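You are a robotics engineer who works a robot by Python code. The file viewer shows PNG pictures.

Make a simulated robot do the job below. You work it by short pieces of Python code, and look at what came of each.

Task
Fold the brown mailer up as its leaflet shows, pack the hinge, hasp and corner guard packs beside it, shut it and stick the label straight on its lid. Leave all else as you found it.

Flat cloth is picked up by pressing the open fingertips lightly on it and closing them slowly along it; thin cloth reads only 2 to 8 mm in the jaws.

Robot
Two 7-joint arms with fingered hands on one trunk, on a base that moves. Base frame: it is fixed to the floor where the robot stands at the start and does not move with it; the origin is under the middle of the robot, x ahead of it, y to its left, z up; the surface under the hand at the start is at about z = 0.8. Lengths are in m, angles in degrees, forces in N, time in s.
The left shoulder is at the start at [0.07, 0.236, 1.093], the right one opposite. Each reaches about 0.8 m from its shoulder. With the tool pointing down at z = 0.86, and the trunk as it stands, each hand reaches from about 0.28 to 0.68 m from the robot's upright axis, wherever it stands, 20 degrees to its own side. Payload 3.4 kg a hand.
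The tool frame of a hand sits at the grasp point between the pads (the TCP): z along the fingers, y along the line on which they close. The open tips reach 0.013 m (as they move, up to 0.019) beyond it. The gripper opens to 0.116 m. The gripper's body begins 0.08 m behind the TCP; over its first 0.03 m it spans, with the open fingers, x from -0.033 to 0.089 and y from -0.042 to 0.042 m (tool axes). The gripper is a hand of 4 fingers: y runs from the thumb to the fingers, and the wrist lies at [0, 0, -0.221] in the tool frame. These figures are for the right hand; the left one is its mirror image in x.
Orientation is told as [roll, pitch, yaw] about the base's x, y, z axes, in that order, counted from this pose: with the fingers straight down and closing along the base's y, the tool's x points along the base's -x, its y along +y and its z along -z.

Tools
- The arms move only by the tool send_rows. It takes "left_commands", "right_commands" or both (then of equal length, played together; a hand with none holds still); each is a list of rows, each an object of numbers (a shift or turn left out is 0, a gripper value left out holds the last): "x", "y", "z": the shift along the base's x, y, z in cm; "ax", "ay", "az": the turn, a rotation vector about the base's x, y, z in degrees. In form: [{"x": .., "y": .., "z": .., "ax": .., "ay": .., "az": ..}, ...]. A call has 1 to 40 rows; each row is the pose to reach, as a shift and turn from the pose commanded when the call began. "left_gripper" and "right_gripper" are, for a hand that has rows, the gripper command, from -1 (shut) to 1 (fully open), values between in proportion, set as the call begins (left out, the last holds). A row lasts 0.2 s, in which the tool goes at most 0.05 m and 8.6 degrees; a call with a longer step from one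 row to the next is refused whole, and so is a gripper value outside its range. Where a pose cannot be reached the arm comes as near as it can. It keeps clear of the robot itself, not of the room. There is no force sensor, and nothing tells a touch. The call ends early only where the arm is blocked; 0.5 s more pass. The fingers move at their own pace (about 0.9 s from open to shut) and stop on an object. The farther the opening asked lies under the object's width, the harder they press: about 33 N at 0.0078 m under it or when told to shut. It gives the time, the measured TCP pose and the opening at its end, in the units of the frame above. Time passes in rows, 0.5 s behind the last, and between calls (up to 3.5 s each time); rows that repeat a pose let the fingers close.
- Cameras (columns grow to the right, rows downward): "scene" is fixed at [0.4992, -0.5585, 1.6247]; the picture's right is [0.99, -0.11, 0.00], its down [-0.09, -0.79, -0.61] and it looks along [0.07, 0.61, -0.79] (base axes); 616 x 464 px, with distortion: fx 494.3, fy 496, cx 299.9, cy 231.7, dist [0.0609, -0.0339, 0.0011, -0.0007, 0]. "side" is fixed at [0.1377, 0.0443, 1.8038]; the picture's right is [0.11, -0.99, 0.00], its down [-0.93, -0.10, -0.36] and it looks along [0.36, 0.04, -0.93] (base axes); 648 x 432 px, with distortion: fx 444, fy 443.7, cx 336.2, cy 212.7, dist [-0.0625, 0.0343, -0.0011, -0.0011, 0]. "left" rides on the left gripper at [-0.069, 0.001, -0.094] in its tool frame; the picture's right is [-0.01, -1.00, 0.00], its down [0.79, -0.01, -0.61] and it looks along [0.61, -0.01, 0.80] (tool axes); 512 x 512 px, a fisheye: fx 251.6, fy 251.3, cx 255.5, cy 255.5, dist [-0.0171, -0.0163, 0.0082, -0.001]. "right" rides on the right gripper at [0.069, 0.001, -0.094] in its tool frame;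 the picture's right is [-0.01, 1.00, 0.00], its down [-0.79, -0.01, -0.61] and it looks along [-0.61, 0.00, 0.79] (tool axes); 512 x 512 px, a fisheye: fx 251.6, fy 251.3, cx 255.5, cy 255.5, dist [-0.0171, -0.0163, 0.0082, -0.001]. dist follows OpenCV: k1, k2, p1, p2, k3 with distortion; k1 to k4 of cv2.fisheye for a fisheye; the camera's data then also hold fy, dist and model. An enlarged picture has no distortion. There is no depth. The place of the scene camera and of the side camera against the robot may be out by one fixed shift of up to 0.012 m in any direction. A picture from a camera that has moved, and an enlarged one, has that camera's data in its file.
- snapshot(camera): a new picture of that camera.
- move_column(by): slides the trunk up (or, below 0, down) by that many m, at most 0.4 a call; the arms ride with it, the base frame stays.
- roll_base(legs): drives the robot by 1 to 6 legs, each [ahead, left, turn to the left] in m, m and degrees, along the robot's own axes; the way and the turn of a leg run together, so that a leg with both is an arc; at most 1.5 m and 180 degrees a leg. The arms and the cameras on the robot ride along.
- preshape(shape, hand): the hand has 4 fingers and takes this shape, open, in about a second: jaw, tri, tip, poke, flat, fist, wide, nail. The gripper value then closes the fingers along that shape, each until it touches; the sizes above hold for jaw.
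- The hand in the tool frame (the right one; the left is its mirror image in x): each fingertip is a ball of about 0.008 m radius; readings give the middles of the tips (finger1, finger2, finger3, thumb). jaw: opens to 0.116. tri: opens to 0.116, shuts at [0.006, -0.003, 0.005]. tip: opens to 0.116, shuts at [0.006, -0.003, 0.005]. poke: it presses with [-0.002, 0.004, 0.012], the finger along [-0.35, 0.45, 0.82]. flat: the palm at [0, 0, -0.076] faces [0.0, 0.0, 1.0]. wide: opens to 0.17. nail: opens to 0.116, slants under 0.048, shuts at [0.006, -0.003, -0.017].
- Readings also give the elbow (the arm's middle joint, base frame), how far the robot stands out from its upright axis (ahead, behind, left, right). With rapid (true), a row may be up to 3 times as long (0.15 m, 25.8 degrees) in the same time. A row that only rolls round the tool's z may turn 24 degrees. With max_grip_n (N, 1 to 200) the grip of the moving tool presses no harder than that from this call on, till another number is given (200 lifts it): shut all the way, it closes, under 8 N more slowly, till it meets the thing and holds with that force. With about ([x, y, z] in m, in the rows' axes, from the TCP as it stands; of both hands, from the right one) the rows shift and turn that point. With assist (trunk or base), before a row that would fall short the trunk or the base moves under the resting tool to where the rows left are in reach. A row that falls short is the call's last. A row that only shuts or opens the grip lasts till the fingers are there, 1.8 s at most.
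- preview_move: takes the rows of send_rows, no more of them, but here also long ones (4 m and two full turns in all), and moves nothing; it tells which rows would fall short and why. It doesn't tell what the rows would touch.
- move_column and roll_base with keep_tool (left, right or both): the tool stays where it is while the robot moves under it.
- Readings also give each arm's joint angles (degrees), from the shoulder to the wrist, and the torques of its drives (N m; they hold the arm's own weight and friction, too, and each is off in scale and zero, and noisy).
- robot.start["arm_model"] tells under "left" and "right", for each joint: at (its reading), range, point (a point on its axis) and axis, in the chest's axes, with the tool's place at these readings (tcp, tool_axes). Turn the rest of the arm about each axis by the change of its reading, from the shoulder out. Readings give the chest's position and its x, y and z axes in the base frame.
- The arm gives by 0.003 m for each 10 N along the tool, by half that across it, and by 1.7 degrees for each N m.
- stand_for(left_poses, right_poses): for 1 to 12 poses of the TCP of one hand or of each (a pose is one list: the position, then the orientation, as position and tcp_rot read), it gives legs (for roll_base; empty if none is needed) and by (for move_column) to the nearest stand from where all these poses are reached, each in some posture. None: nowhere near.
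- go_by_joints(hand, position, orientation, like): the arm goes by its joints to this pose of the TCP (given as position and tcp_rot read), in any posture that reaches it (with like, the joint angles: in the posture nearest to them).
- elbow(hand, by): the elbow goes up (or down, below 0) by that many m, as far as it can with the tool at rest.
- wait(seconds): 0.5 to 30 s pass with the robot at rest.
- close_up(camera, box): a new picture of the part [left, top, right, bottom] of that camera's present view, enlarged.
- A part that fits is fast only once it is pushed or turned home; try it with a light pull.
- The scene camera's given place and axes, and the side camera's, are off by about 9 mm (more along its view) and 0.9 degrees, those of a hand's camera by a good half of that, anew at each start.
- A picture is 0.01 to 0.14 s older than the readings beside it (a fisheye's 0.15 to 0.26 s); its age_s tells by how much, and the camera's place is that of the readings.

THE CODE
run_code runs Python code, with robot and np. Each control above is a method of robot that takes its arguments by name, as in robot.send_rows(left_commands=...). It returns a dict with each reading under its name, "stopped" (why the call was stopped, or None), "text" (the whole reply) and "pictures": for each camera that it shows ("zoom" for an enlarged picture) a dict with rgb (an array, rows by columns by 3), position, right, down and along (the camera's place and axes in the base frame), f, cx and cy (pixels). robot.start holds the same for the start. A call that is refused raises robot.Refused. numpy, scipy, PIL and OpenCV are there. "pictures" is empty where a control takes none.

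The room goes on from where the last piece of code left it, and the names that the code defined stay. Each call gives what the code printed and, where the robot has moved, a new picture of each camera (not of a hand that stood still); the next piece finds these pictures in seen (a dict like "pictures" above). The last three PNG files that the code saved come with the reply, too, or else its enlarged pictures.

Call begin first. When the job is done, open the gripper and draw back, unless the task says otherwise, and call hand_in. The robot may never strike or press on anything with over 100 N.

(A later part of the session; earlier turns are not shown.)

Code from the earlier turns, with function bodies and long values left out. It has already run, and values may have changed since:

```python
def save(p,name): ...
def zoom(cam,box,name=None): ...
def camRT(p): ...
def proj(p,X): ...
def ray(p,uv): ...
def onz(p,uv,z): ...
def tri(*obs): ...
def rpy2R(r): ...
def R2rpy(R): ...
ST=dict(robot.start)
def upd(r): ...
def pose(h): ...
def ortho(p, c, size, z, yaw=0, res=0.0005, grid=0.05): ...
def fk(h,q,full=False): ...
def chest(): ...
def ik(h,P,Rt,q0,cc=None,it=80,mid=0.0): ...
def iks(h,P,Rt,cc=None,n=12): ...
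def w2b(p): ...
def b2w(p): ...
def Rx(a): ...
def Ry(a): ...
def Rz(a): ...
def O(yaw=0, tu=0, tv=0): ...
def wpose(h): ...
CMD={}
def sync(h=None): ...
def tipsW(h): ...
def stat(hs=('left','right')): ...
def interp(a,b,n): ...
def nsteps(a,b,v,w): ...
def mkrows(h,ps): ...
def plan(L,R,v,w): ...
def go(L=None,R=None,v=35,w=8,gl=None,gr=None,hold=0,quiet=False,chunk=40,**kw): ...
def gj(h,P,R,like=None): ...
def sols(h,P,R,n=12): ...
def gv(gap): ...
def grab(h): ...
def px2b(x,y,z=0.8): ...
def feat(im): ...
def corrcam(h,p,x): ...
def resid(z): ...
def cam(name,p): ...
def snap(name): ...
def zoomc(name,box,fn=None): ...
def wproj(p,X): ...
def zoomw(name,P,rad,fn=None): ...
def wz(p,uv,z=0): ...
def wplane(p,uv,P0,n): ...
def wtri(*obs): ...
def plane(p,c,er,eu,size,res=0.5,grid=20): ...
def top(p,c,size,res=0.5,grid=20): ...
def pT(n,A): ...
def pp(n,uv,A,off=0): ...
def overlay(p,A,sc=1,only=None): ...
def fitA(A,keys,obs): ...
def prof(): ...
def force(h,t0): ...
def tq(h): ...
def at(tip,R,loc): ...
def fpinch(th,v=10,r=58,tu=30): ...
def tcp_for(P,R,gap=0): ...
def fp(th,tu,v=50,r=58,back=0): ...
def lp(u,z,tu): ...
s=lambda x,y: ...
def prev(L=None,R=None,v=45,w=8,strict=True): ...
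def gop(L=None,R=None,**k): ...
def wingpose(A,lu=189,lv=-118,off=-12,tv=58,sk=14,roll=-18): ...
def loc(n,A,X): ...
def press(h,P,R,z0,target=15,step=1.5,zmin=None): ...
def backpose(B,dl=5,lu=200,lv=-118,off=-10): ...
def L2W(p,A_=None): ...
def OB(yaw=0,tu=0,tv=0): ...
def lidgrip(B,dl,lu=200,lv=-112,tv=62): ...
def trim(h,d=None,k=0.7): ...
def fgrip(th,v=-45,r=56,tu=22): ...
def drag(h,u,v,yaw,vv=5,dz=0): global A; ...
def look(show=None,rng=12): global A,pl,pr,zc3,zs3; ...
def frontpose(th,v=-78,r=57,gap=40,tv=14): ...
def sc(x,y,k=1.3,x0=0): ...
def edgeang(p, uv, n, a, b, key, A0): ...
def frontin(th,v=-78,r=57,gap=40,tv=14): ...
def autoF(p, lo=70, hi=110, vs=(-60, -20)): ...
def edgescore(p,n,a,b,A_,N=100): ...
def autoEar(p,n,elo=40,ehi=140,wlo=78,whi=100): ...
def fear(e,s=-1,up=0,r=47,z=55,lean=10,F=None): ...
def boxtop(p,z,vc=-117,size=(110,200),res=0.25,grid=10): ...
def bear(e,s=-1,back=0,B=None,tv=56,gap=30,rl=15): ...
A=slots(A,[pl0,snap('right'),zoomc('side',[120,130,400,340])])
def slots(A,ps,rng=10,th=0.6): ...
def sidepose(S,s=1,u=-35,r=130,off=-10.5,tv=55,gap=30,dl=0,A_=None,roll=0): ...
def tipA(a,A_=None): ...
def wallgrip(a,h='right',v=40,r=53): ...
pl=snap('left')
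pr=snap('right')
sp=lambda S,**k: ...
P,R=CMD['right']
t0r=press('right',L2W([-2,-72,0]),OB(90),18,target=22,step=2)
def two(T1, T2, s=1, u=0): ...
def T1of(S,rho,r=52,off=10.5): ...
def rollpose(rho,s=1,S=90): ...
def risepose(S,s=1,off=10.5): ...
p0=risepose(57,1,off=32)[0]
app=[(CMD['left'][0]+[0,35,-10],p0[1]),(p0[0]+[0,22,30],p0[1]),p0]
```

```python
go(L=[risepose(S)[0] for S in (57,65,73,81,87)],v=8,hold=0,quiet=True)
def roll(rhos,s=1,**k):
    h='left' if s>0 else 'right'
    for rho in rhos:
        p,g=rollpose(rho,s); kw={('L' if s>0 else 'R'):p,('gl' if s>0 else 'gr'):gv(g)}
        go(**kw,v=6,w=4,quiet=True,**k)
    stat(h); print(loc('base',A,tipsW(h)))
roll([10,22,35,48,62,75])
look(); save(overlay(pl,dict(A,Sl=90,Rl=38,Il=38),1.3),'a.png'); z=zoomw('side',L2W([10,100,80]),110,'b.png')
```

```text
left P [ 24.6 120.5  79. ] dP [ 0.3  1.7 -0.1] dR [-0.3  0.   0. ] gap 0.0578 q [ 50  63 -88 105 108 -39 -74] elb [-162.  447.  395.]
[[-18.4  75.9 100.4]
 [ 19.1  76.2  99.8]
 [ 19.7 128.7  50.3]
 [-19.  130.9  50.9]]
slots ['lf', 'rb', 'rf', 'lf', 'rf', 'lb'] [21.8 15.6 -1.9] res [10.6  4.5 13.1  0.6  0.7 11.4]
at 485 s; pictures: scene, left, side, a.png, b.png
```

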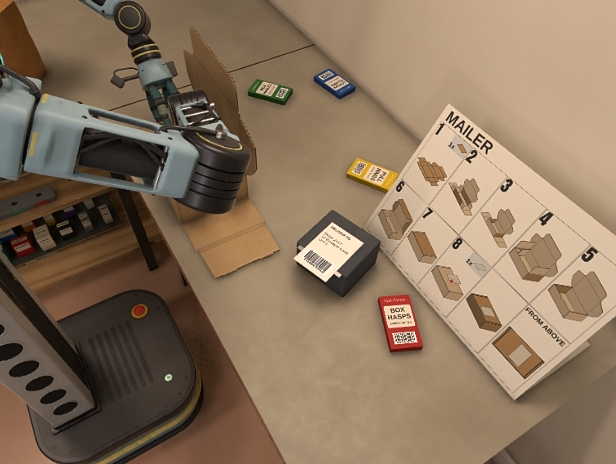

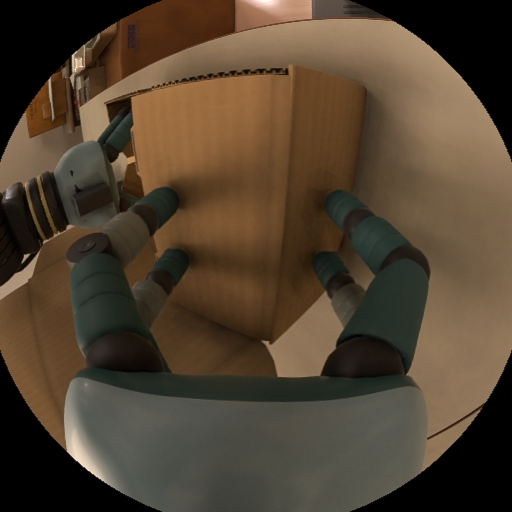

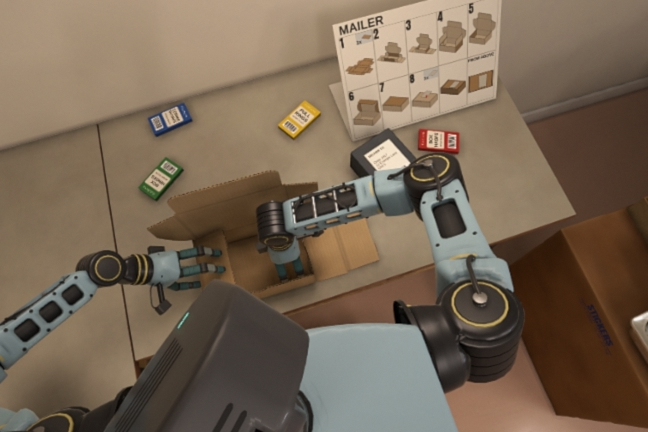

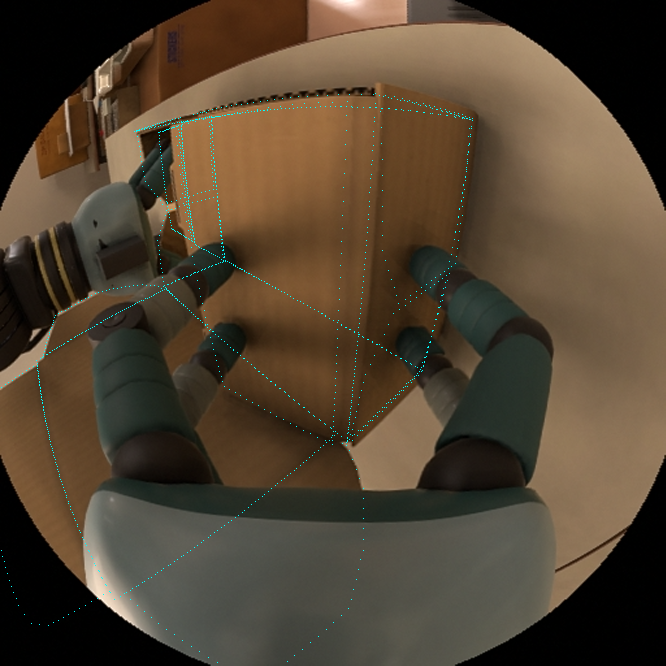

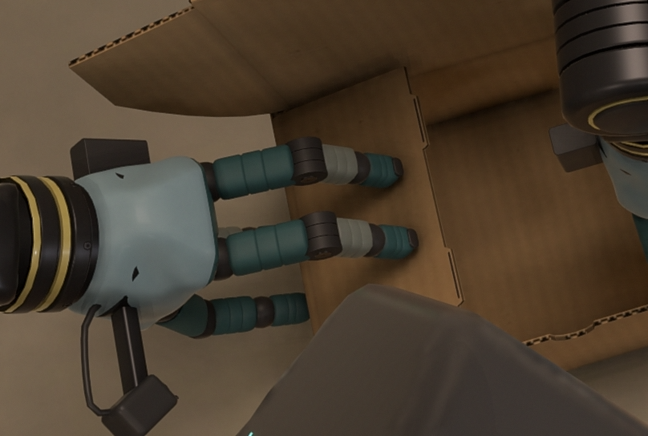

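```python
print(rollpose(75)[1],ST['left_fingertips'],ST['left_finger_gap'])
go(gl=gv(70),hold=4); print(ST['left_fingertips']); print(loc('base',A,tipsW('left')))
z=zoomw('left',L2W([-74,112,76]),30,'a.png')
```

```text
70.2897357955533 [[-0.0187, 0.0361, 0.004], [0.0188, 0.0355, 0.0043], [0.0194, -0.0367, 0.0054], [-0.0193, -0.0379, 0.0035]] 0.0578
left P [ 25.1 118.8  78.5] dP [ 0.9  0.  -0.6] dR [-0.4  0.2 -0.1] gap 0.0703 q [ 50  63 -88 105 108 -39 -74] elb [-159.  452.  394.]
[[-0.0186, 0.043, 0.0051], [0.0196, 0.0433, 0.0052], [0.0195, -0.0437, 0.0046], [-0.019, -0.0422, 0.0031]]
[[-18.6  68.2 103.9]
 [ 19.6  67.9 103.9]
 [ 19.3 132.4  45.5]
 [-19.2 132.3  47.8]]
at 487 s; pictures: scene, side, a.png
```

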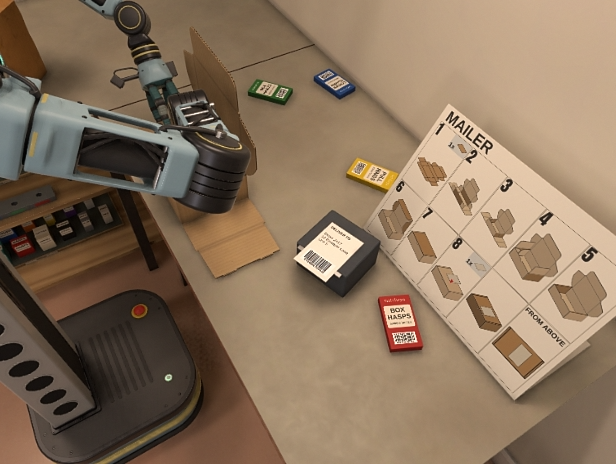

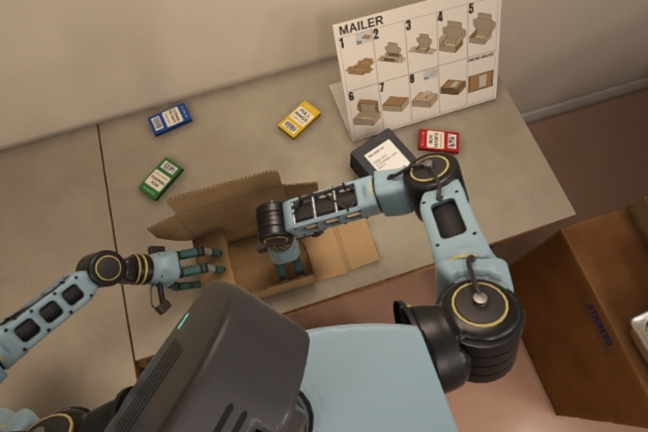

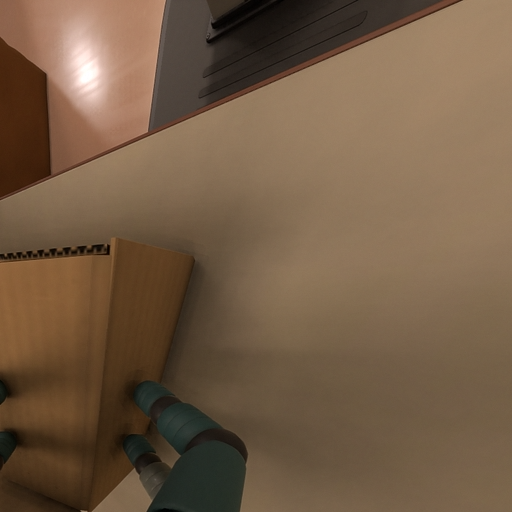

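```python
def roll(rhos,s=1,**k):
    h='left' if s>0 else 'right'
    for rho in rhos:
        p,g=rollpose(rho,s); kw={('L' if s>0 else 'R'):p,('gl' if s>0 else 'gr'):gv(g)}
        go(**kw,v=6,w=4,quiet=True,**k); T=loc('base',A,tipsW(h))
        print(rho,'gap',round(g,1),ST[h+'_finger_gap'],'T1',T[:2,1:].mean(0).round(1),'want',T1of(90,rho).round(1),'T2',T[2:,1:].mean(0).round(1),'dP',(wpose(h)[0]-CMD[h][0]).round(1))
roll([88,100,112,124,135],max_grip_n=15)
look(); save(overlay(pl,dict(A,Sl=90,Rl=85,Il=50),1.3),'a.png'); z=zoomw('side',L2W([10,100,80]),110,'b.png'); save(pr,'c.png')
```

```text
88 gap 66.9 0.0673 T1 [64.  94.7] want [63.5 92.5] T2 [131.4  46. ] dP [ 1.3 -0.   0.9]
100 gap 63.1 0.0651 T1 [61.1 82.6] want [61.6 81. ] T2 [132.8  42.3] dP [ 0.9  1.5 -0.3]
112 gap 58.3 0.0586 T1 [61.4 68.8] want [62.  69.4] T2 [130.2  40.5] dP [ 1.5 -1.4 -1.5]
124 gap 52.6 0.046 T1 [70.5 59. ] want [64.8 58.1] T2 [128.  43.] dP [ 1.3 -0.   1. ]
135 gap 46.6 0.0473 T1 [69.4 52.6] want [69.3 48.5] T2 [130.6  40. ] dP [ 2.3 -1.3  3. ]
slots ['rb', 'lb', 'rf'] [22.1 15.4 -1.7] res [3.1 1.5 1.2]
at 492 s; pictures: scene, left, side, a.png, b.png, c.png
```

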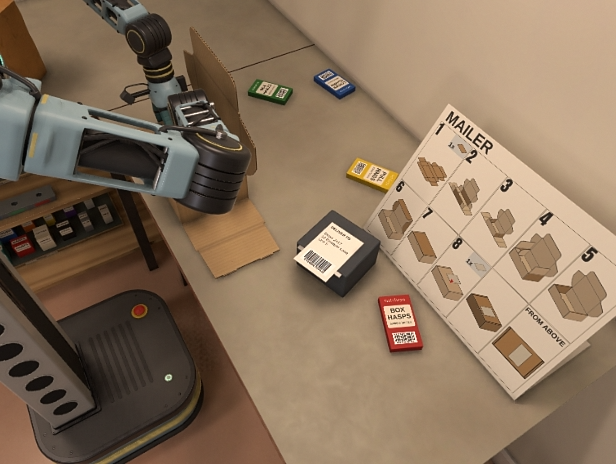

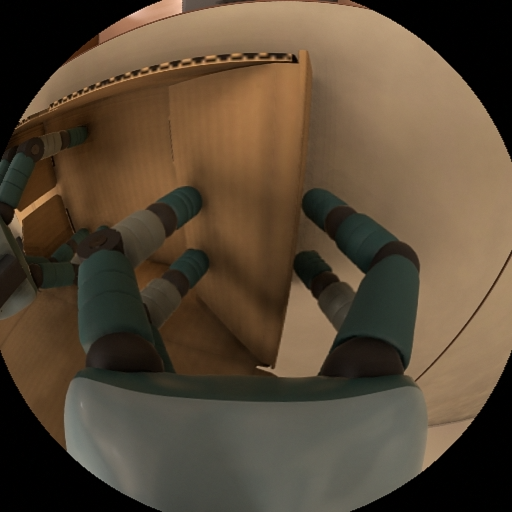

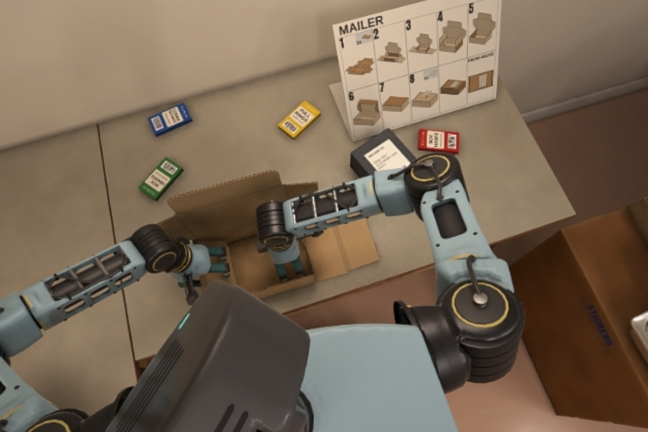

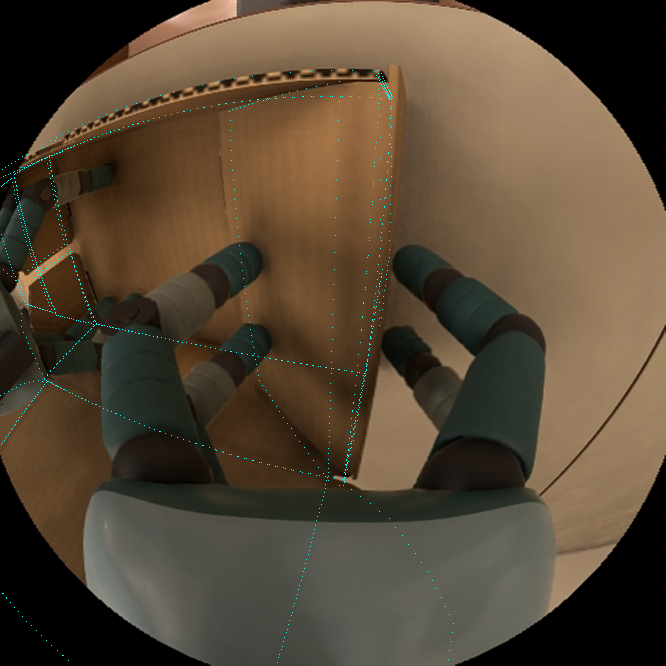

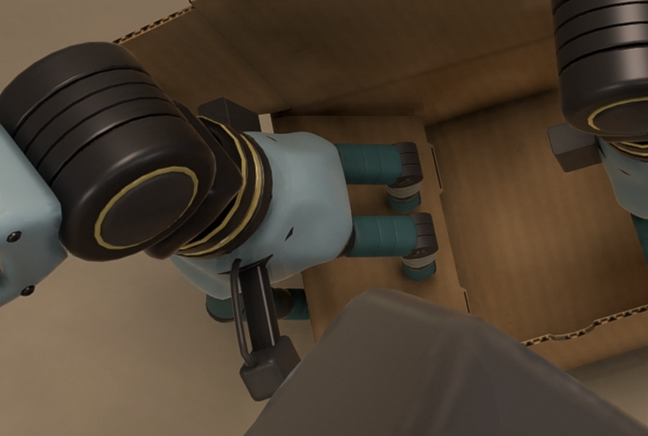

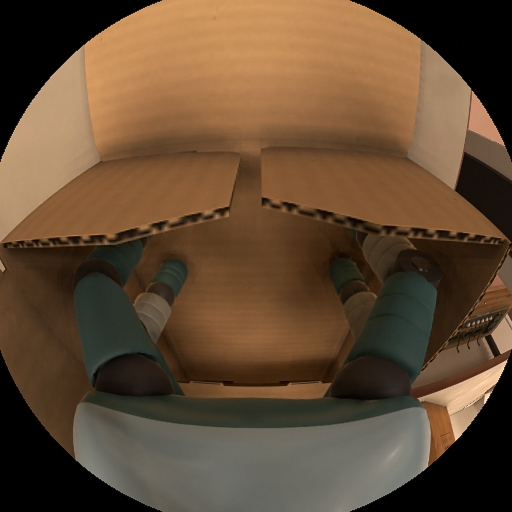

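```python
print(force('right',t0r).round(1),ST['right_finger_gap'])
roll([144,152,159,165])
look(); save(overlay(pl,dict(A,Sl=90,Rl=90,Il=75),1.3),'a.png'); z=zoomc('right',[170,330,350,420],'b.png')
```

```text
[ 0.1  0.1 24.9] 0.089
144 gap 40.8 0.0399 T1 [76.1 44.2] want [74.3 41.5] T2 [128.8  36.2] dP [ 1.4 -0.8  1.6]
152 gap 35.1 0.034 T1 [84.8 38. ] want [79.5 35.9] T2 [129.2  33.5] dP [1.5 0.8 1. ]
159 gap 29.7 0.0273 T1 [92.6 36.3] want [84.7 31.7] T2 [128.   34.6] dP [1.6 1.1 2.7]
165 gap 24.8 0.0273 T1 [91.5 33.5] want [89.5 28.6] T2 [126.5  33. ] dP [ 1.9 -2.1  2.8]
slots ['rb', 'rf'] [25.8 13.7 -3.7] res [0.8 0.8]
at 495 s; pictures: scene, left, side, a.png, b.png
```

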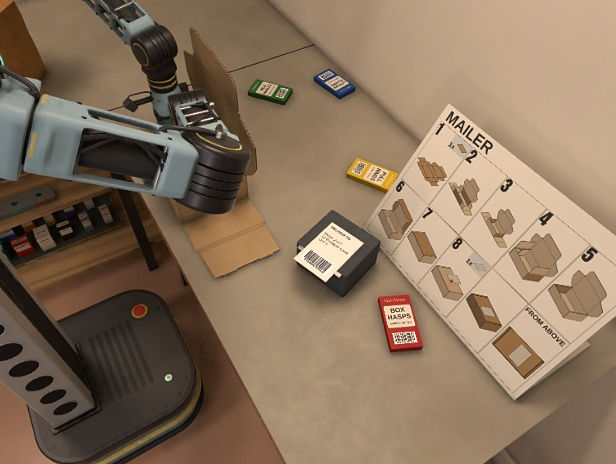

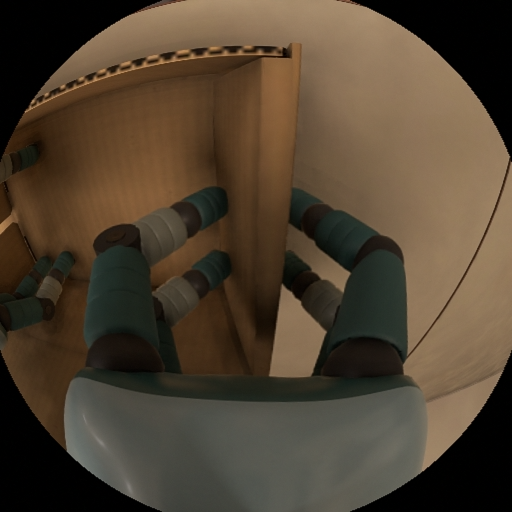

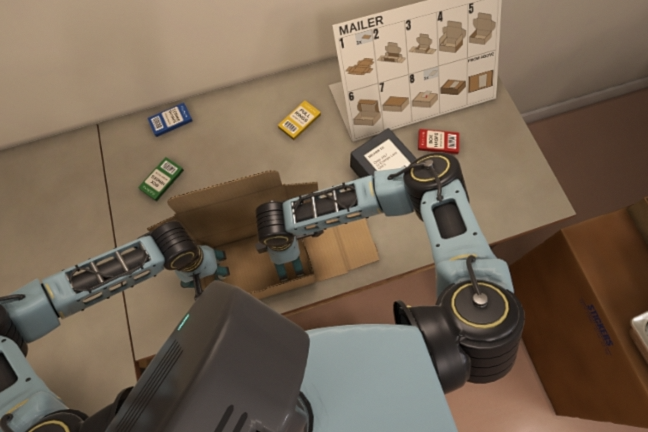

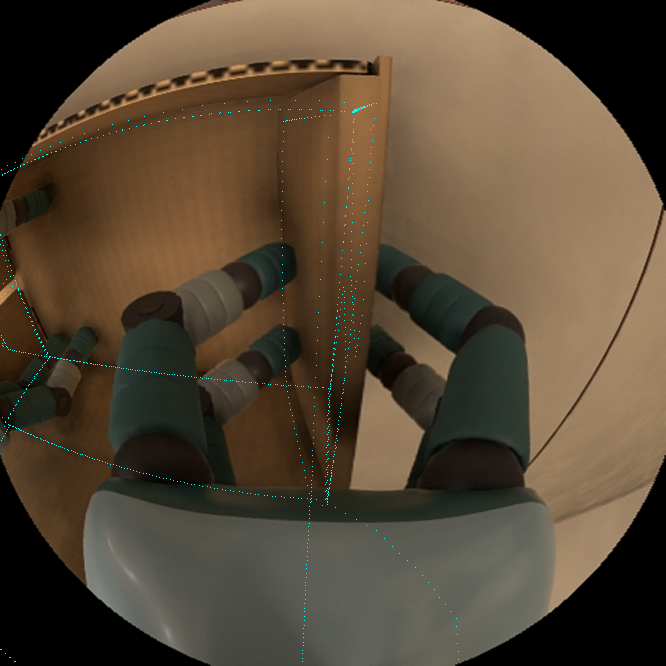

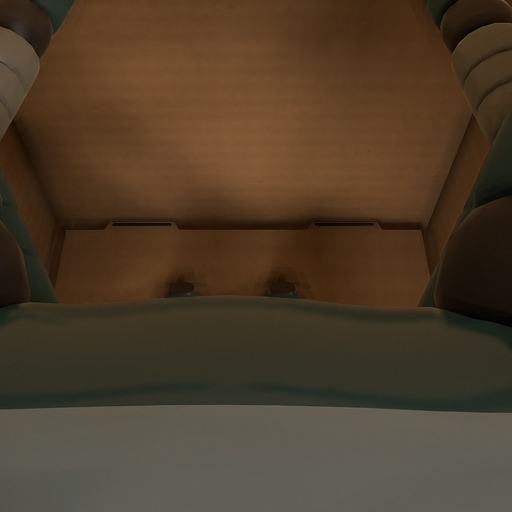

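```python
A.update(u=21.5,v=15.4,yaw=-1.8)
ims=[]
for rho in (171,176,180):
    roll([rho],hold=2); ims.append(zoomc('right',[195,345,325,410])['rgb'][150:350])
save(np.vstack(ims),'b.png')
```

```text
171 gap 19.6 0.0263 T1 [94.4 34.7] want [94.5 26. ] T2 [128.3  34.4] dP [ 2.7 -1.9  6.3]
176 gap 15.2 0.0263 T1 [95.2 35.2] want [98.9 24.3] T2 [128.5  34.3] dP [ 2.6 -3.9  7.5]
180 gap 11.5 0.0263 T1 [95.4 35. ] want [102.5  23.2] T2 [128.8  34.1] dP [ 2.4 -5.4  8.4]
at 497 s; pictures: scene, side, b.png
```

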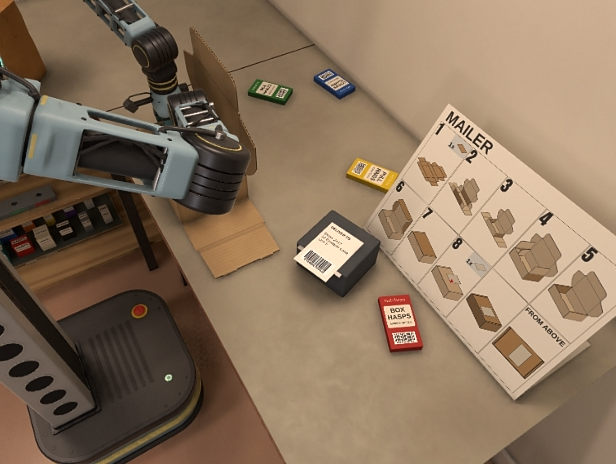

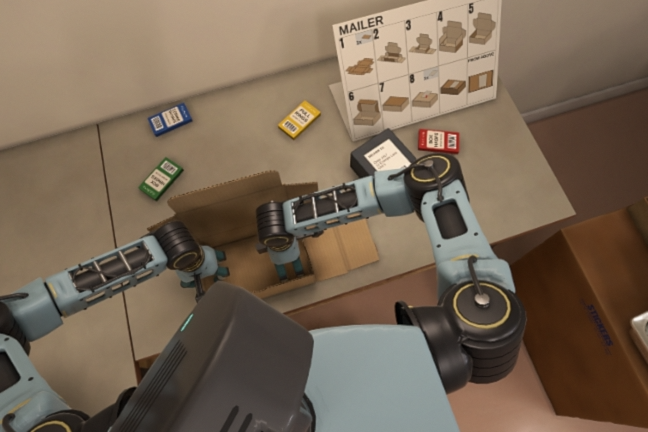

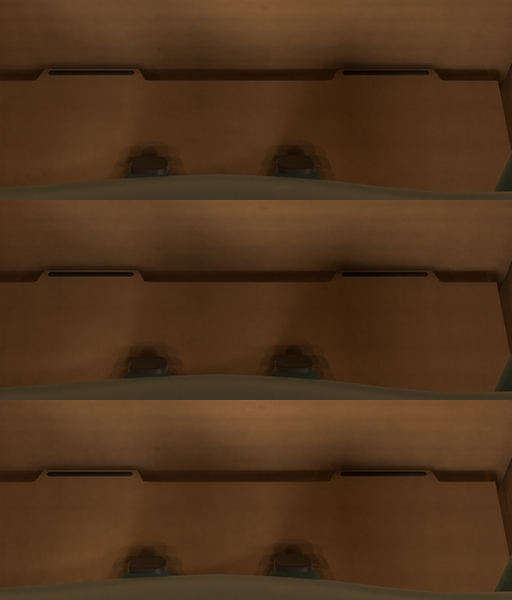

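```python
P,R=CMD['left']; go(L=(P+[0,-2,9],R),v=4,hold=2); ims=[]
for f in (20,26,33):
    go(gl=-1,hold=4,max_grip_n=f,quiet=True); T=loc('base',A,tipsW('left'))
    print(f,ST['left_finger_gap'],T[:2,1:].mean(0).round(1),T[2:,1:].mean(0).round(1),(wpose('left')[0]-CMD['left'][0]).round(1))
    ims.append(zoomc('right',[195,345,325,410])['rgb'][150:350])
    if T[2:,1].mean()-T[:2,1].mean()<26.5: break
save(np.vstack(ims),'b.png')
```

```text
left P [ 26.3 126.1  37.1] dP [ 1.1 -3.3 -0.5] dR [-0.8 -0.2  0.1] gap 0.0262 q [  63   42 -102  106   60  -69  -19] elb [-81. 379. 385.]
20 0.0181 [108.5  34.8] [127.9  33.5] [ 1.6  1.9 -1.9]
at 500 s; pictures: scene, left, side, b.png
```

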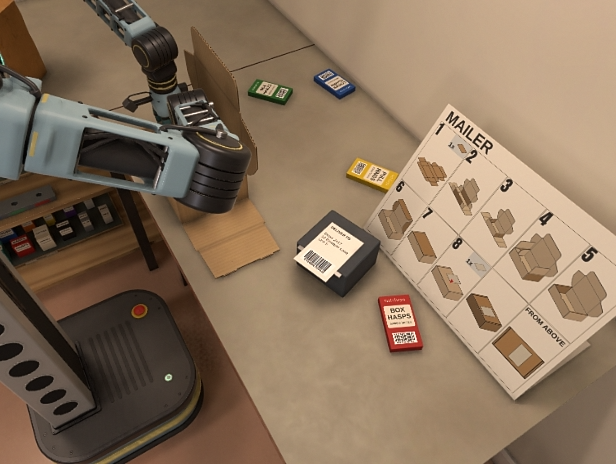

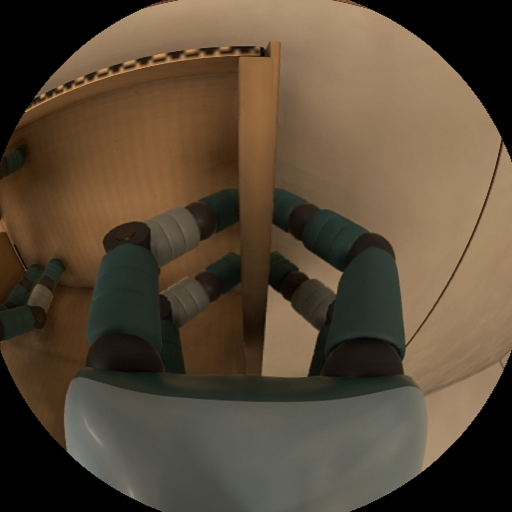

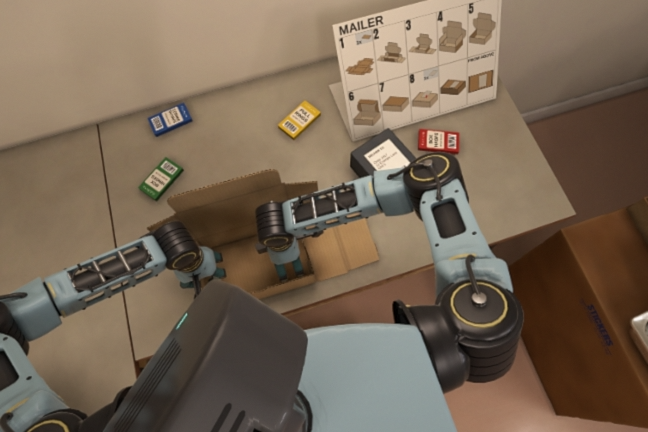

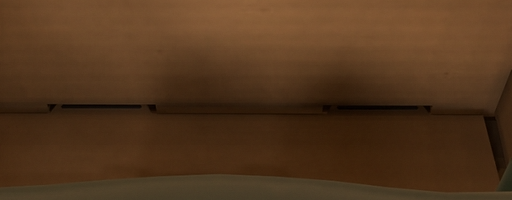

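```python
go(gl=gv(44),hold=5,max_grip_n=200); print(loc('base',A,tipsW('left')))
upd(robot.wait(seconds=2))
save(zoomc('right',[195,345,325,410]),'b.png')
```

```text
left P [ 26.7 127.9  38.2] dP [ 1.6 -1.6  0.6] dR [-0.1  0.1  0.1] gap 0.0446 q [  63   42 -102  106   60  -70  -19] elb [-81. 378. 383.]
[[-17.2  82.8  33. ]
 [ 20.3  82.6  32.5]
 [ 20.7 142.6  34.3]
 [-17.6 142.8  35.4]]
at 504 s; pictures: scene, left, side, b.png
```

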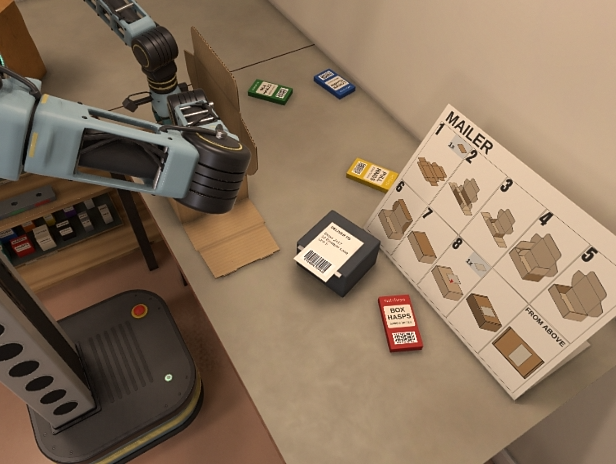

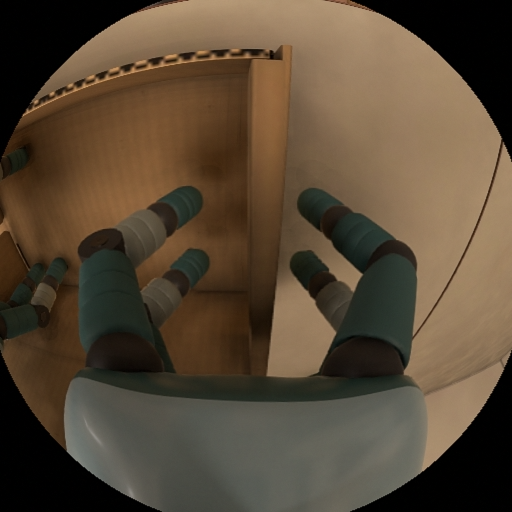

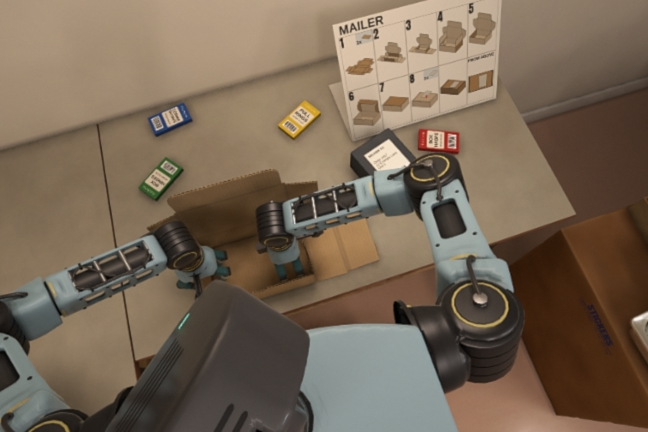

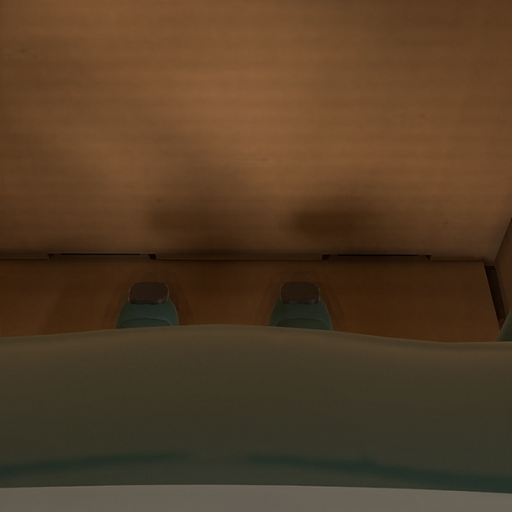

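```python
A.update(Sl=90,Rl=90,Il=90,Fel=90,Bel=90)
Pl,Rl=CMD['left']; P,R=CMD['right']
go(L=(Pl+[0,0,30],Rl),R=(P+[0,0,25],R),v=8,quiet=True)
go(L=(Pl+[0,0,85],Rl),R=(P+[0,0,105],R),v=15,quiet=True)
gop(L=[(L2W([-30,100,125]),OB(150))],R=[([-5,-150,135],OB(45,0,20)),([-15,-250,110],O(0,0,50))],gr=gv(40),v=20,hold=1)
gop(L=[(L2W([-65,-10,125]),OB(90))],gl=gv(38),v=20,hold=1)
pl=snap('left'); pr=snap('right'); zs3=zoomc('side',[120,130,400,340]); zc3=zoomc('scene',[60,0,360,300])
save(np.hstack([overlay(pr,A,1.3),overlay(pl,A,1.3)]),'a.png'); save(overlay(zc3,A,1.5),'b.png')
```

```text
left P [ -3.4 116.5 125.7] dP [1.9 0.2 0.7] dR [ 0.3  0.1 -0. ] gap 0.0446 q [  72   48 -100  124   67  -78  -42] elb [-84. 400. 425.]
right P [ -13.7 -249.5  109.9] dP [ 1.3  0.5 -0.1] dR [0.3 0.  0.1] gap 0.0405 q [  43   81  -84  106  136  -46 -105] elb [-234. -518.  442.]
left P [-44.3   7.2 125.4] dP [-0.6 -0.2  0.4] dR [0.5 0.1 0.2] gap 0.0373 q [  76   24 -105  118   68  -79  -83] elb [-26. 305. 416.]
at 514 s; pictures: scene, right, left, side, a.png, b.png
```

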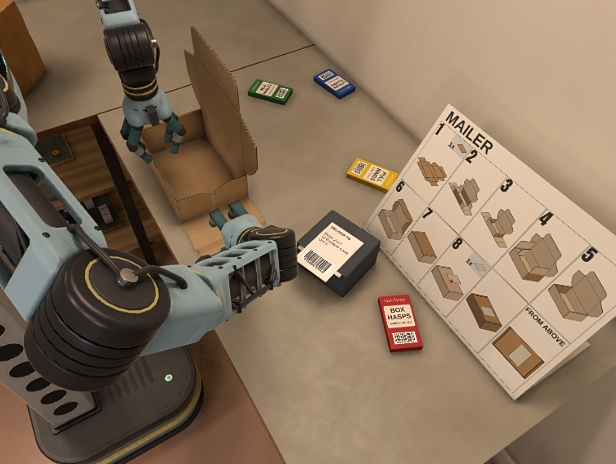

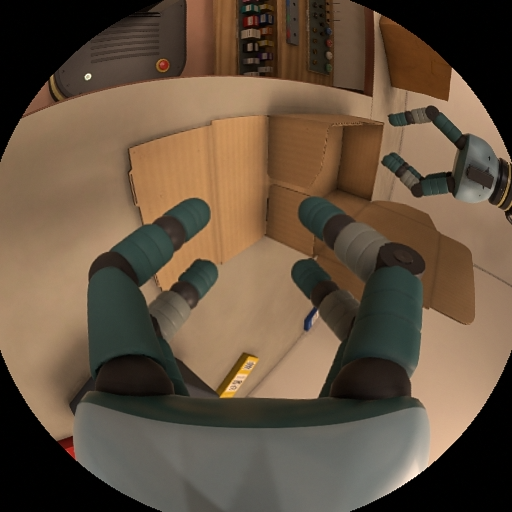

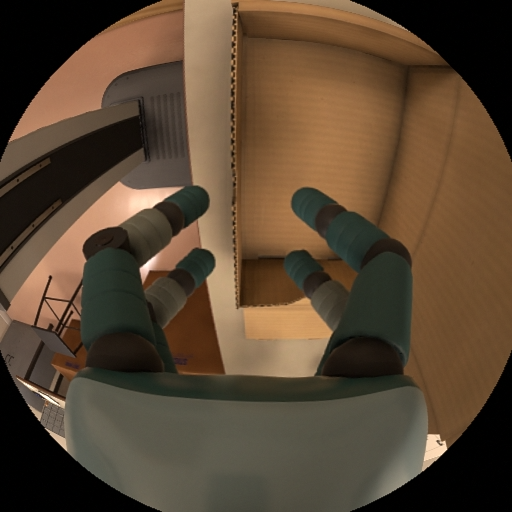

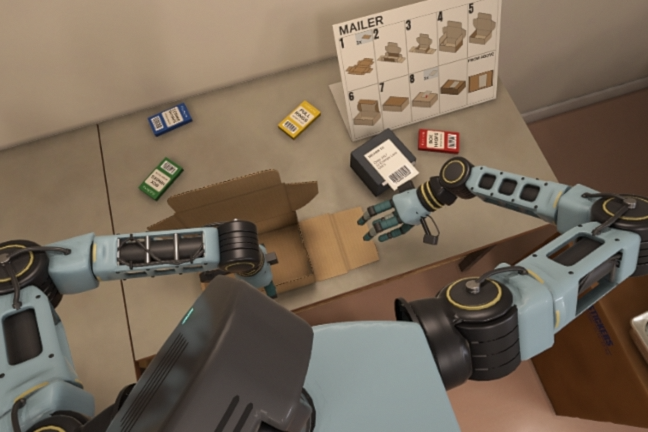

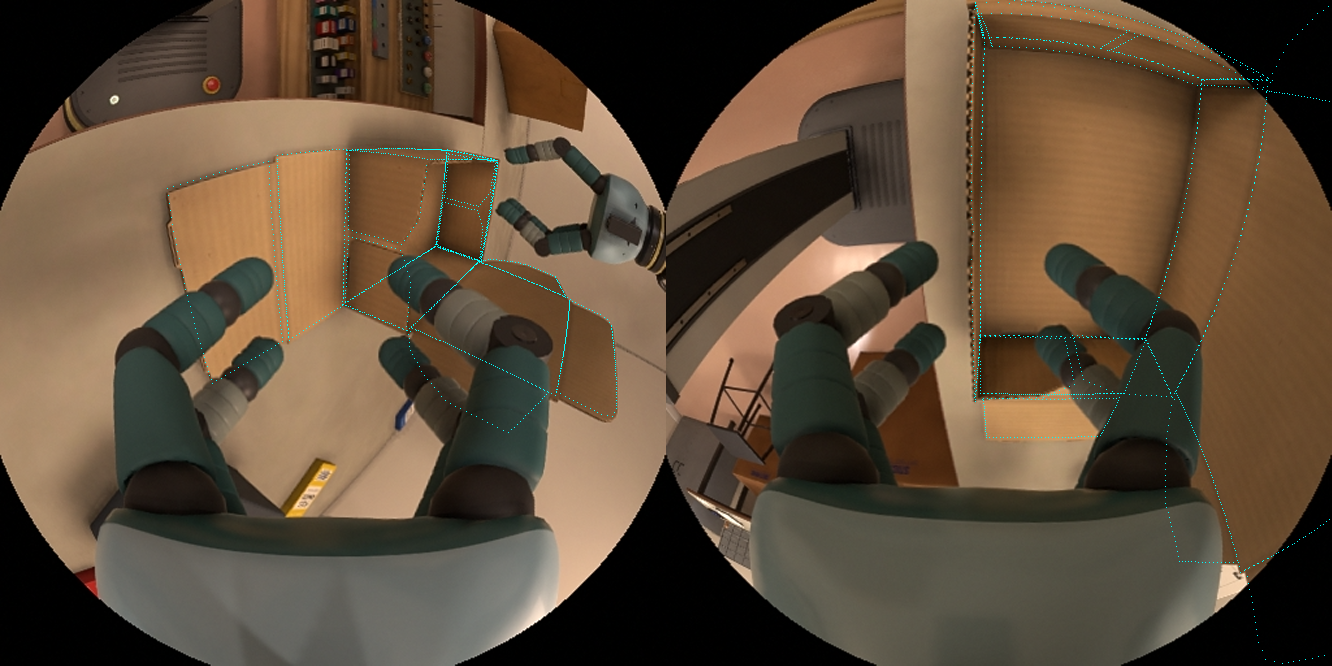

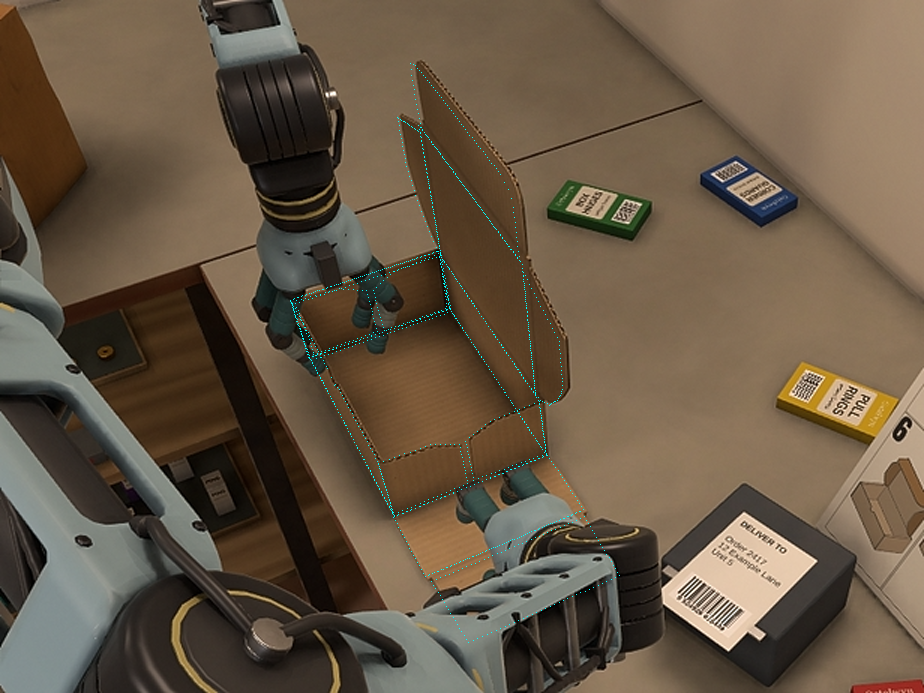

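```python
g=wallgrip(0,v=-30); prev(L=[(g[0]+[0,0,45],g[1]),g]+[wallgrip(a,v=-30) for a in (6,12,19)])
go(L=[(g[0]+[0,0,45],g[1]),g],v=12,hold=1); go(gl=-1,hold=4,max_grip_n=25,quiet=True)
drag('left',16,40,0,dz=2)
go(L=[wallgrip(a,v=-30) for a in (4,8,12,16,19)],v=8,hold=1)
pr=snap('right'); save(overlay(pr,tipA(19),1.3),'a.png'); zs3=zoomc('side',[260,170,420,290],'b.png')
```

```text
left P [-55.2 -10.9  59.5] dP [0.7 1.3 1.5] dR [0.3 0.2 0.4] gap 0.0373 q [  69   17 -111  109   61  -73  -81] elb [-30. 271. 385.]
left P [-58.2   9.6  60.4] dP [ 2.3 -0.4  0.4] dR [ 0.2  0.2 -0.3] gap 0.0 q [  70   22 -112  113   60  -73  -80] elb [-33. 294. 387.]
left P [-34.    9.5 105.3] dP [ 0.2 -0.5  0.6] dR [0.1 0.1 0.1] gap 0.0 q [  74   24 -104  109   77  -76  -92] elb [-30. 303. 407.]
at 523 s; pictures: scene, left, side, a.png, b.png
```

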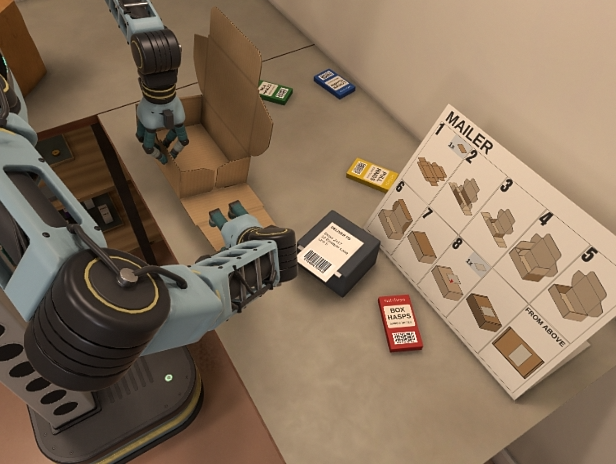

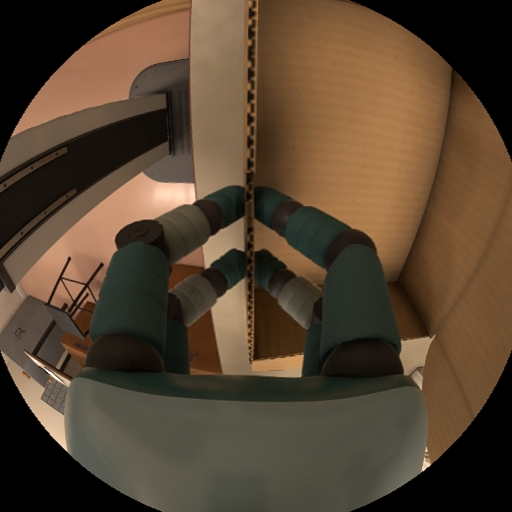

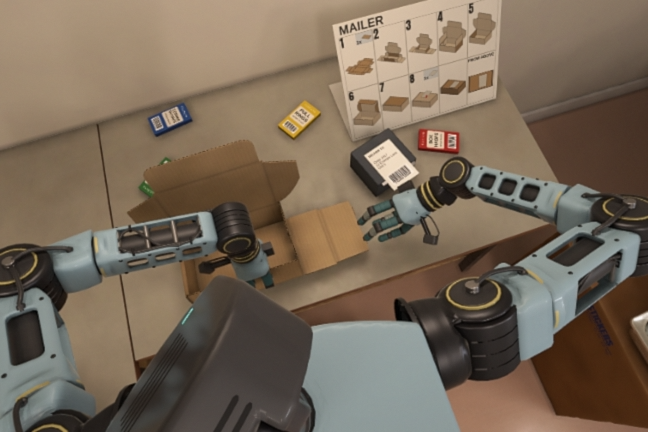

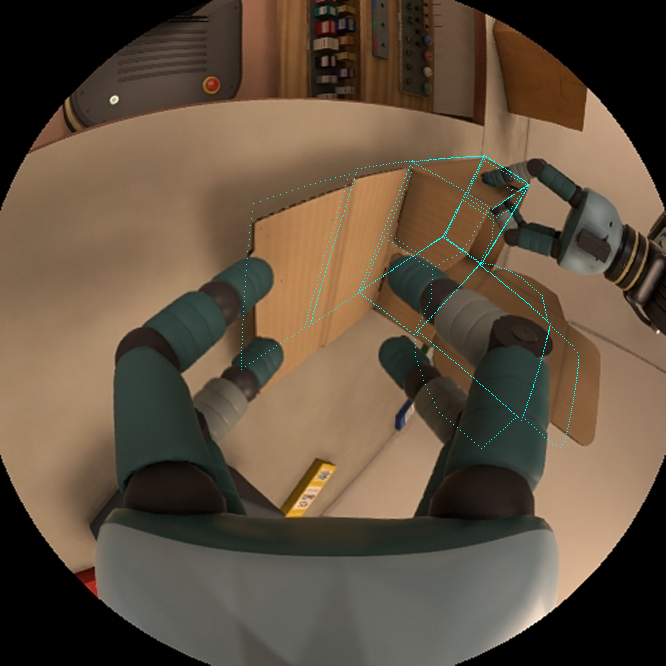

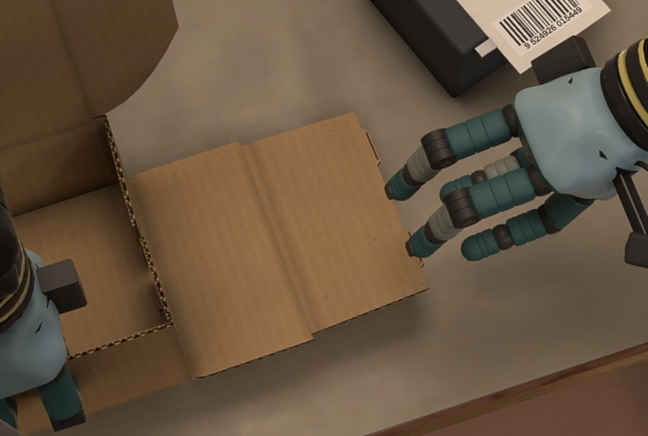

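```python
c1=wtri((pr,sc(255,220)),(zs3,(428,289))); c2=wtri((pr,sc(261,393)),(zs3,(353,113))); print(c1,c2)
print(wtri((pr,sc(413,167)),(zs3,(193,378))), wtri((pr,sc(376,308)),(zs3,(131,178))))
```

```text
(array([ -38.8, -234.1,   49.8]), [0.2, 0.2]) (array([  98.5, -233.2,   23.6]), [0.5, 0.5])
(array([-47.2, -79.6,  52.9]), [0.5, 0.5]) (array([100. , -80.2,  25.7]), [0.1, 0.1])
at 523 s; pictures: none, as the robot has not moved
```

```python
Rs=O(-8,0,55); l=(0,-28,5)
gop(R=[at([-3,-262,50],Rs,l),at([-3,-256,20],Rs,l)],v=12,hold=1); print(tipsW('right').round(1))
go(R=at([-3,-207,20],Rs,l),v=8,hold=1); pr0=snap('right')
go(L=[wallgrip(a,v=-30) for a in (15,10,5,0)],R=[at([-3,-207,20+2*k],O(-6+2*k,0,55),l) for k in range(4)],v=8,hold=2)
go(gl=gv(36),hold=3,max_grip_n=200,quiet=True); P,R=CMD['left']
gop(L=[(P+[0,0,50],R),(L2W([-2,66,108]),OB(90))],v=18,quiet=True); go(gl=gv(88),hold=2,quiet=True); pl=snap('left'); pr=snap('right')
save(np.hstack([overlay(pr,dict(A,Sr=14),1.3),overlay(pl,dict(A,Sr=14),1.3)]),'a.png')
```

```text
right P [   1.4 -244.2   45.2] dP [ 0.5 -0.1 -0.4] dR [ 0.2 -0.1  0.2] gap 0.0405 q [  38   68  -86   87  147  -49 -113] elb [-203. -496.  393.]
[[ -13.1 -223.2   67.3]
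 [  23.6 -225.2   63. ]
 [  15.9 -257.    17.4]
 [ -20.7 -255.8   22.6]]
right P [   1.6 -195.4   44.9] dP [ 0.7 -0.2 -0.7] dR [ 0.1 -0.1  0.1] gap 0.0405 q [  41   65  -88   92  143  -42 -107] elb [-190. -489.  387.]
left P [-60.1   9.1  59.9] dP [ 0.4 -0.9  1.9] dR [ 0.  -0.1  0.2] gap 0.0 q [  69   22 -112  113   59  -73  -79] elb [-33. 294. 386.]
right P [  -2.  -194.1   52.1] dP [1.  1.  0.3] dR [ 0.1  0.2 -0. ] gap 0.0404 q [  40   66  -87   94  142  -41 -113] elb [-196. -492.  387.]
at 534 s; pictures: scene, right, left, side, a.png
```

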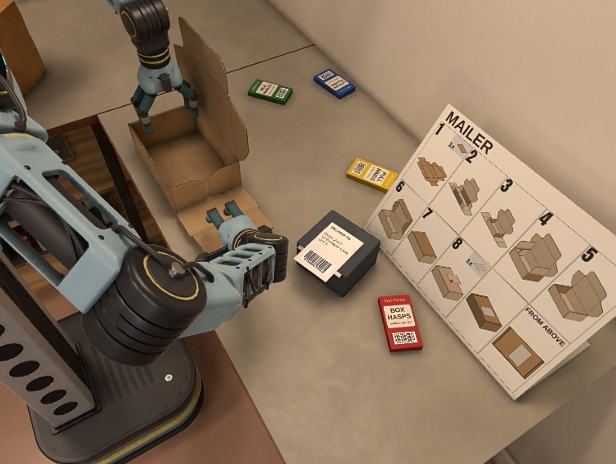

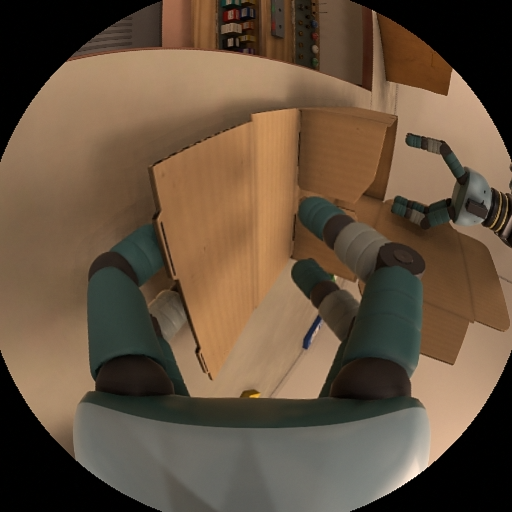

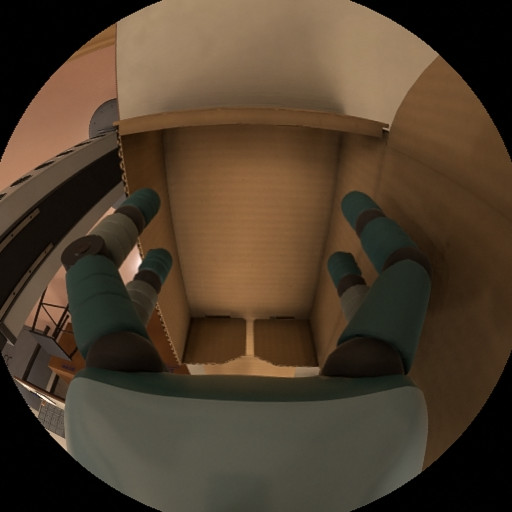

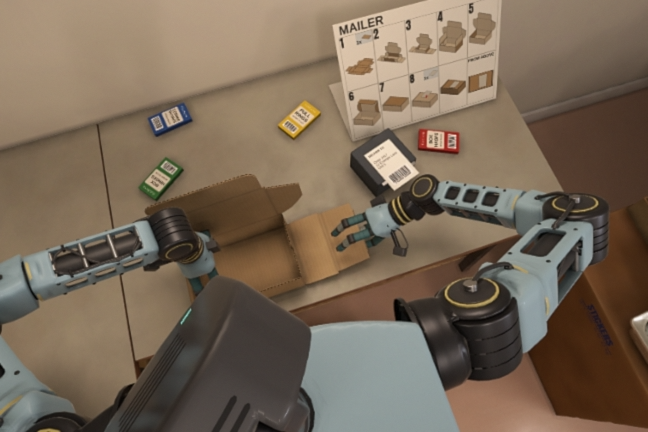

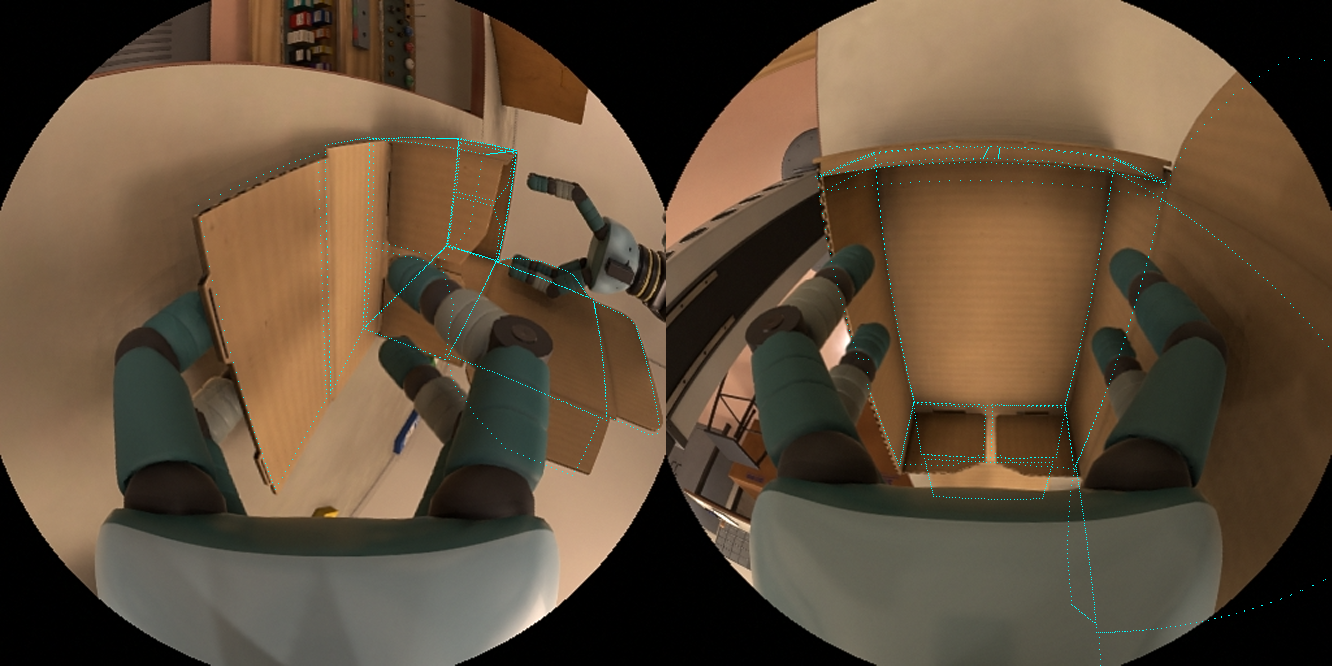

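```python
go(L=(L2W([-1,66,35]),OB(90)),v=12,quiet=True)
t0l=press('left',L2W([-1,66,0]),OB(90),19,target=22,step=2,zmin=0)
pl=snap('left'); pr=snap('right'); zs3=zoomc('side',[170,150,400,320],'b.png')
save(np.hstack([overlay(pr,dict(A,Sr=14),1.3),overlay(pl,dict(A,Sr=14),1.3)]),'a.png')
```

```text
press left cmd z 5 f [-0.4  1.6 24.7] tips z [11.7 10.9 11.1 11.3] gap 0.0847
at 541 s; pictures: scene, left, side, b.png, a.png
```

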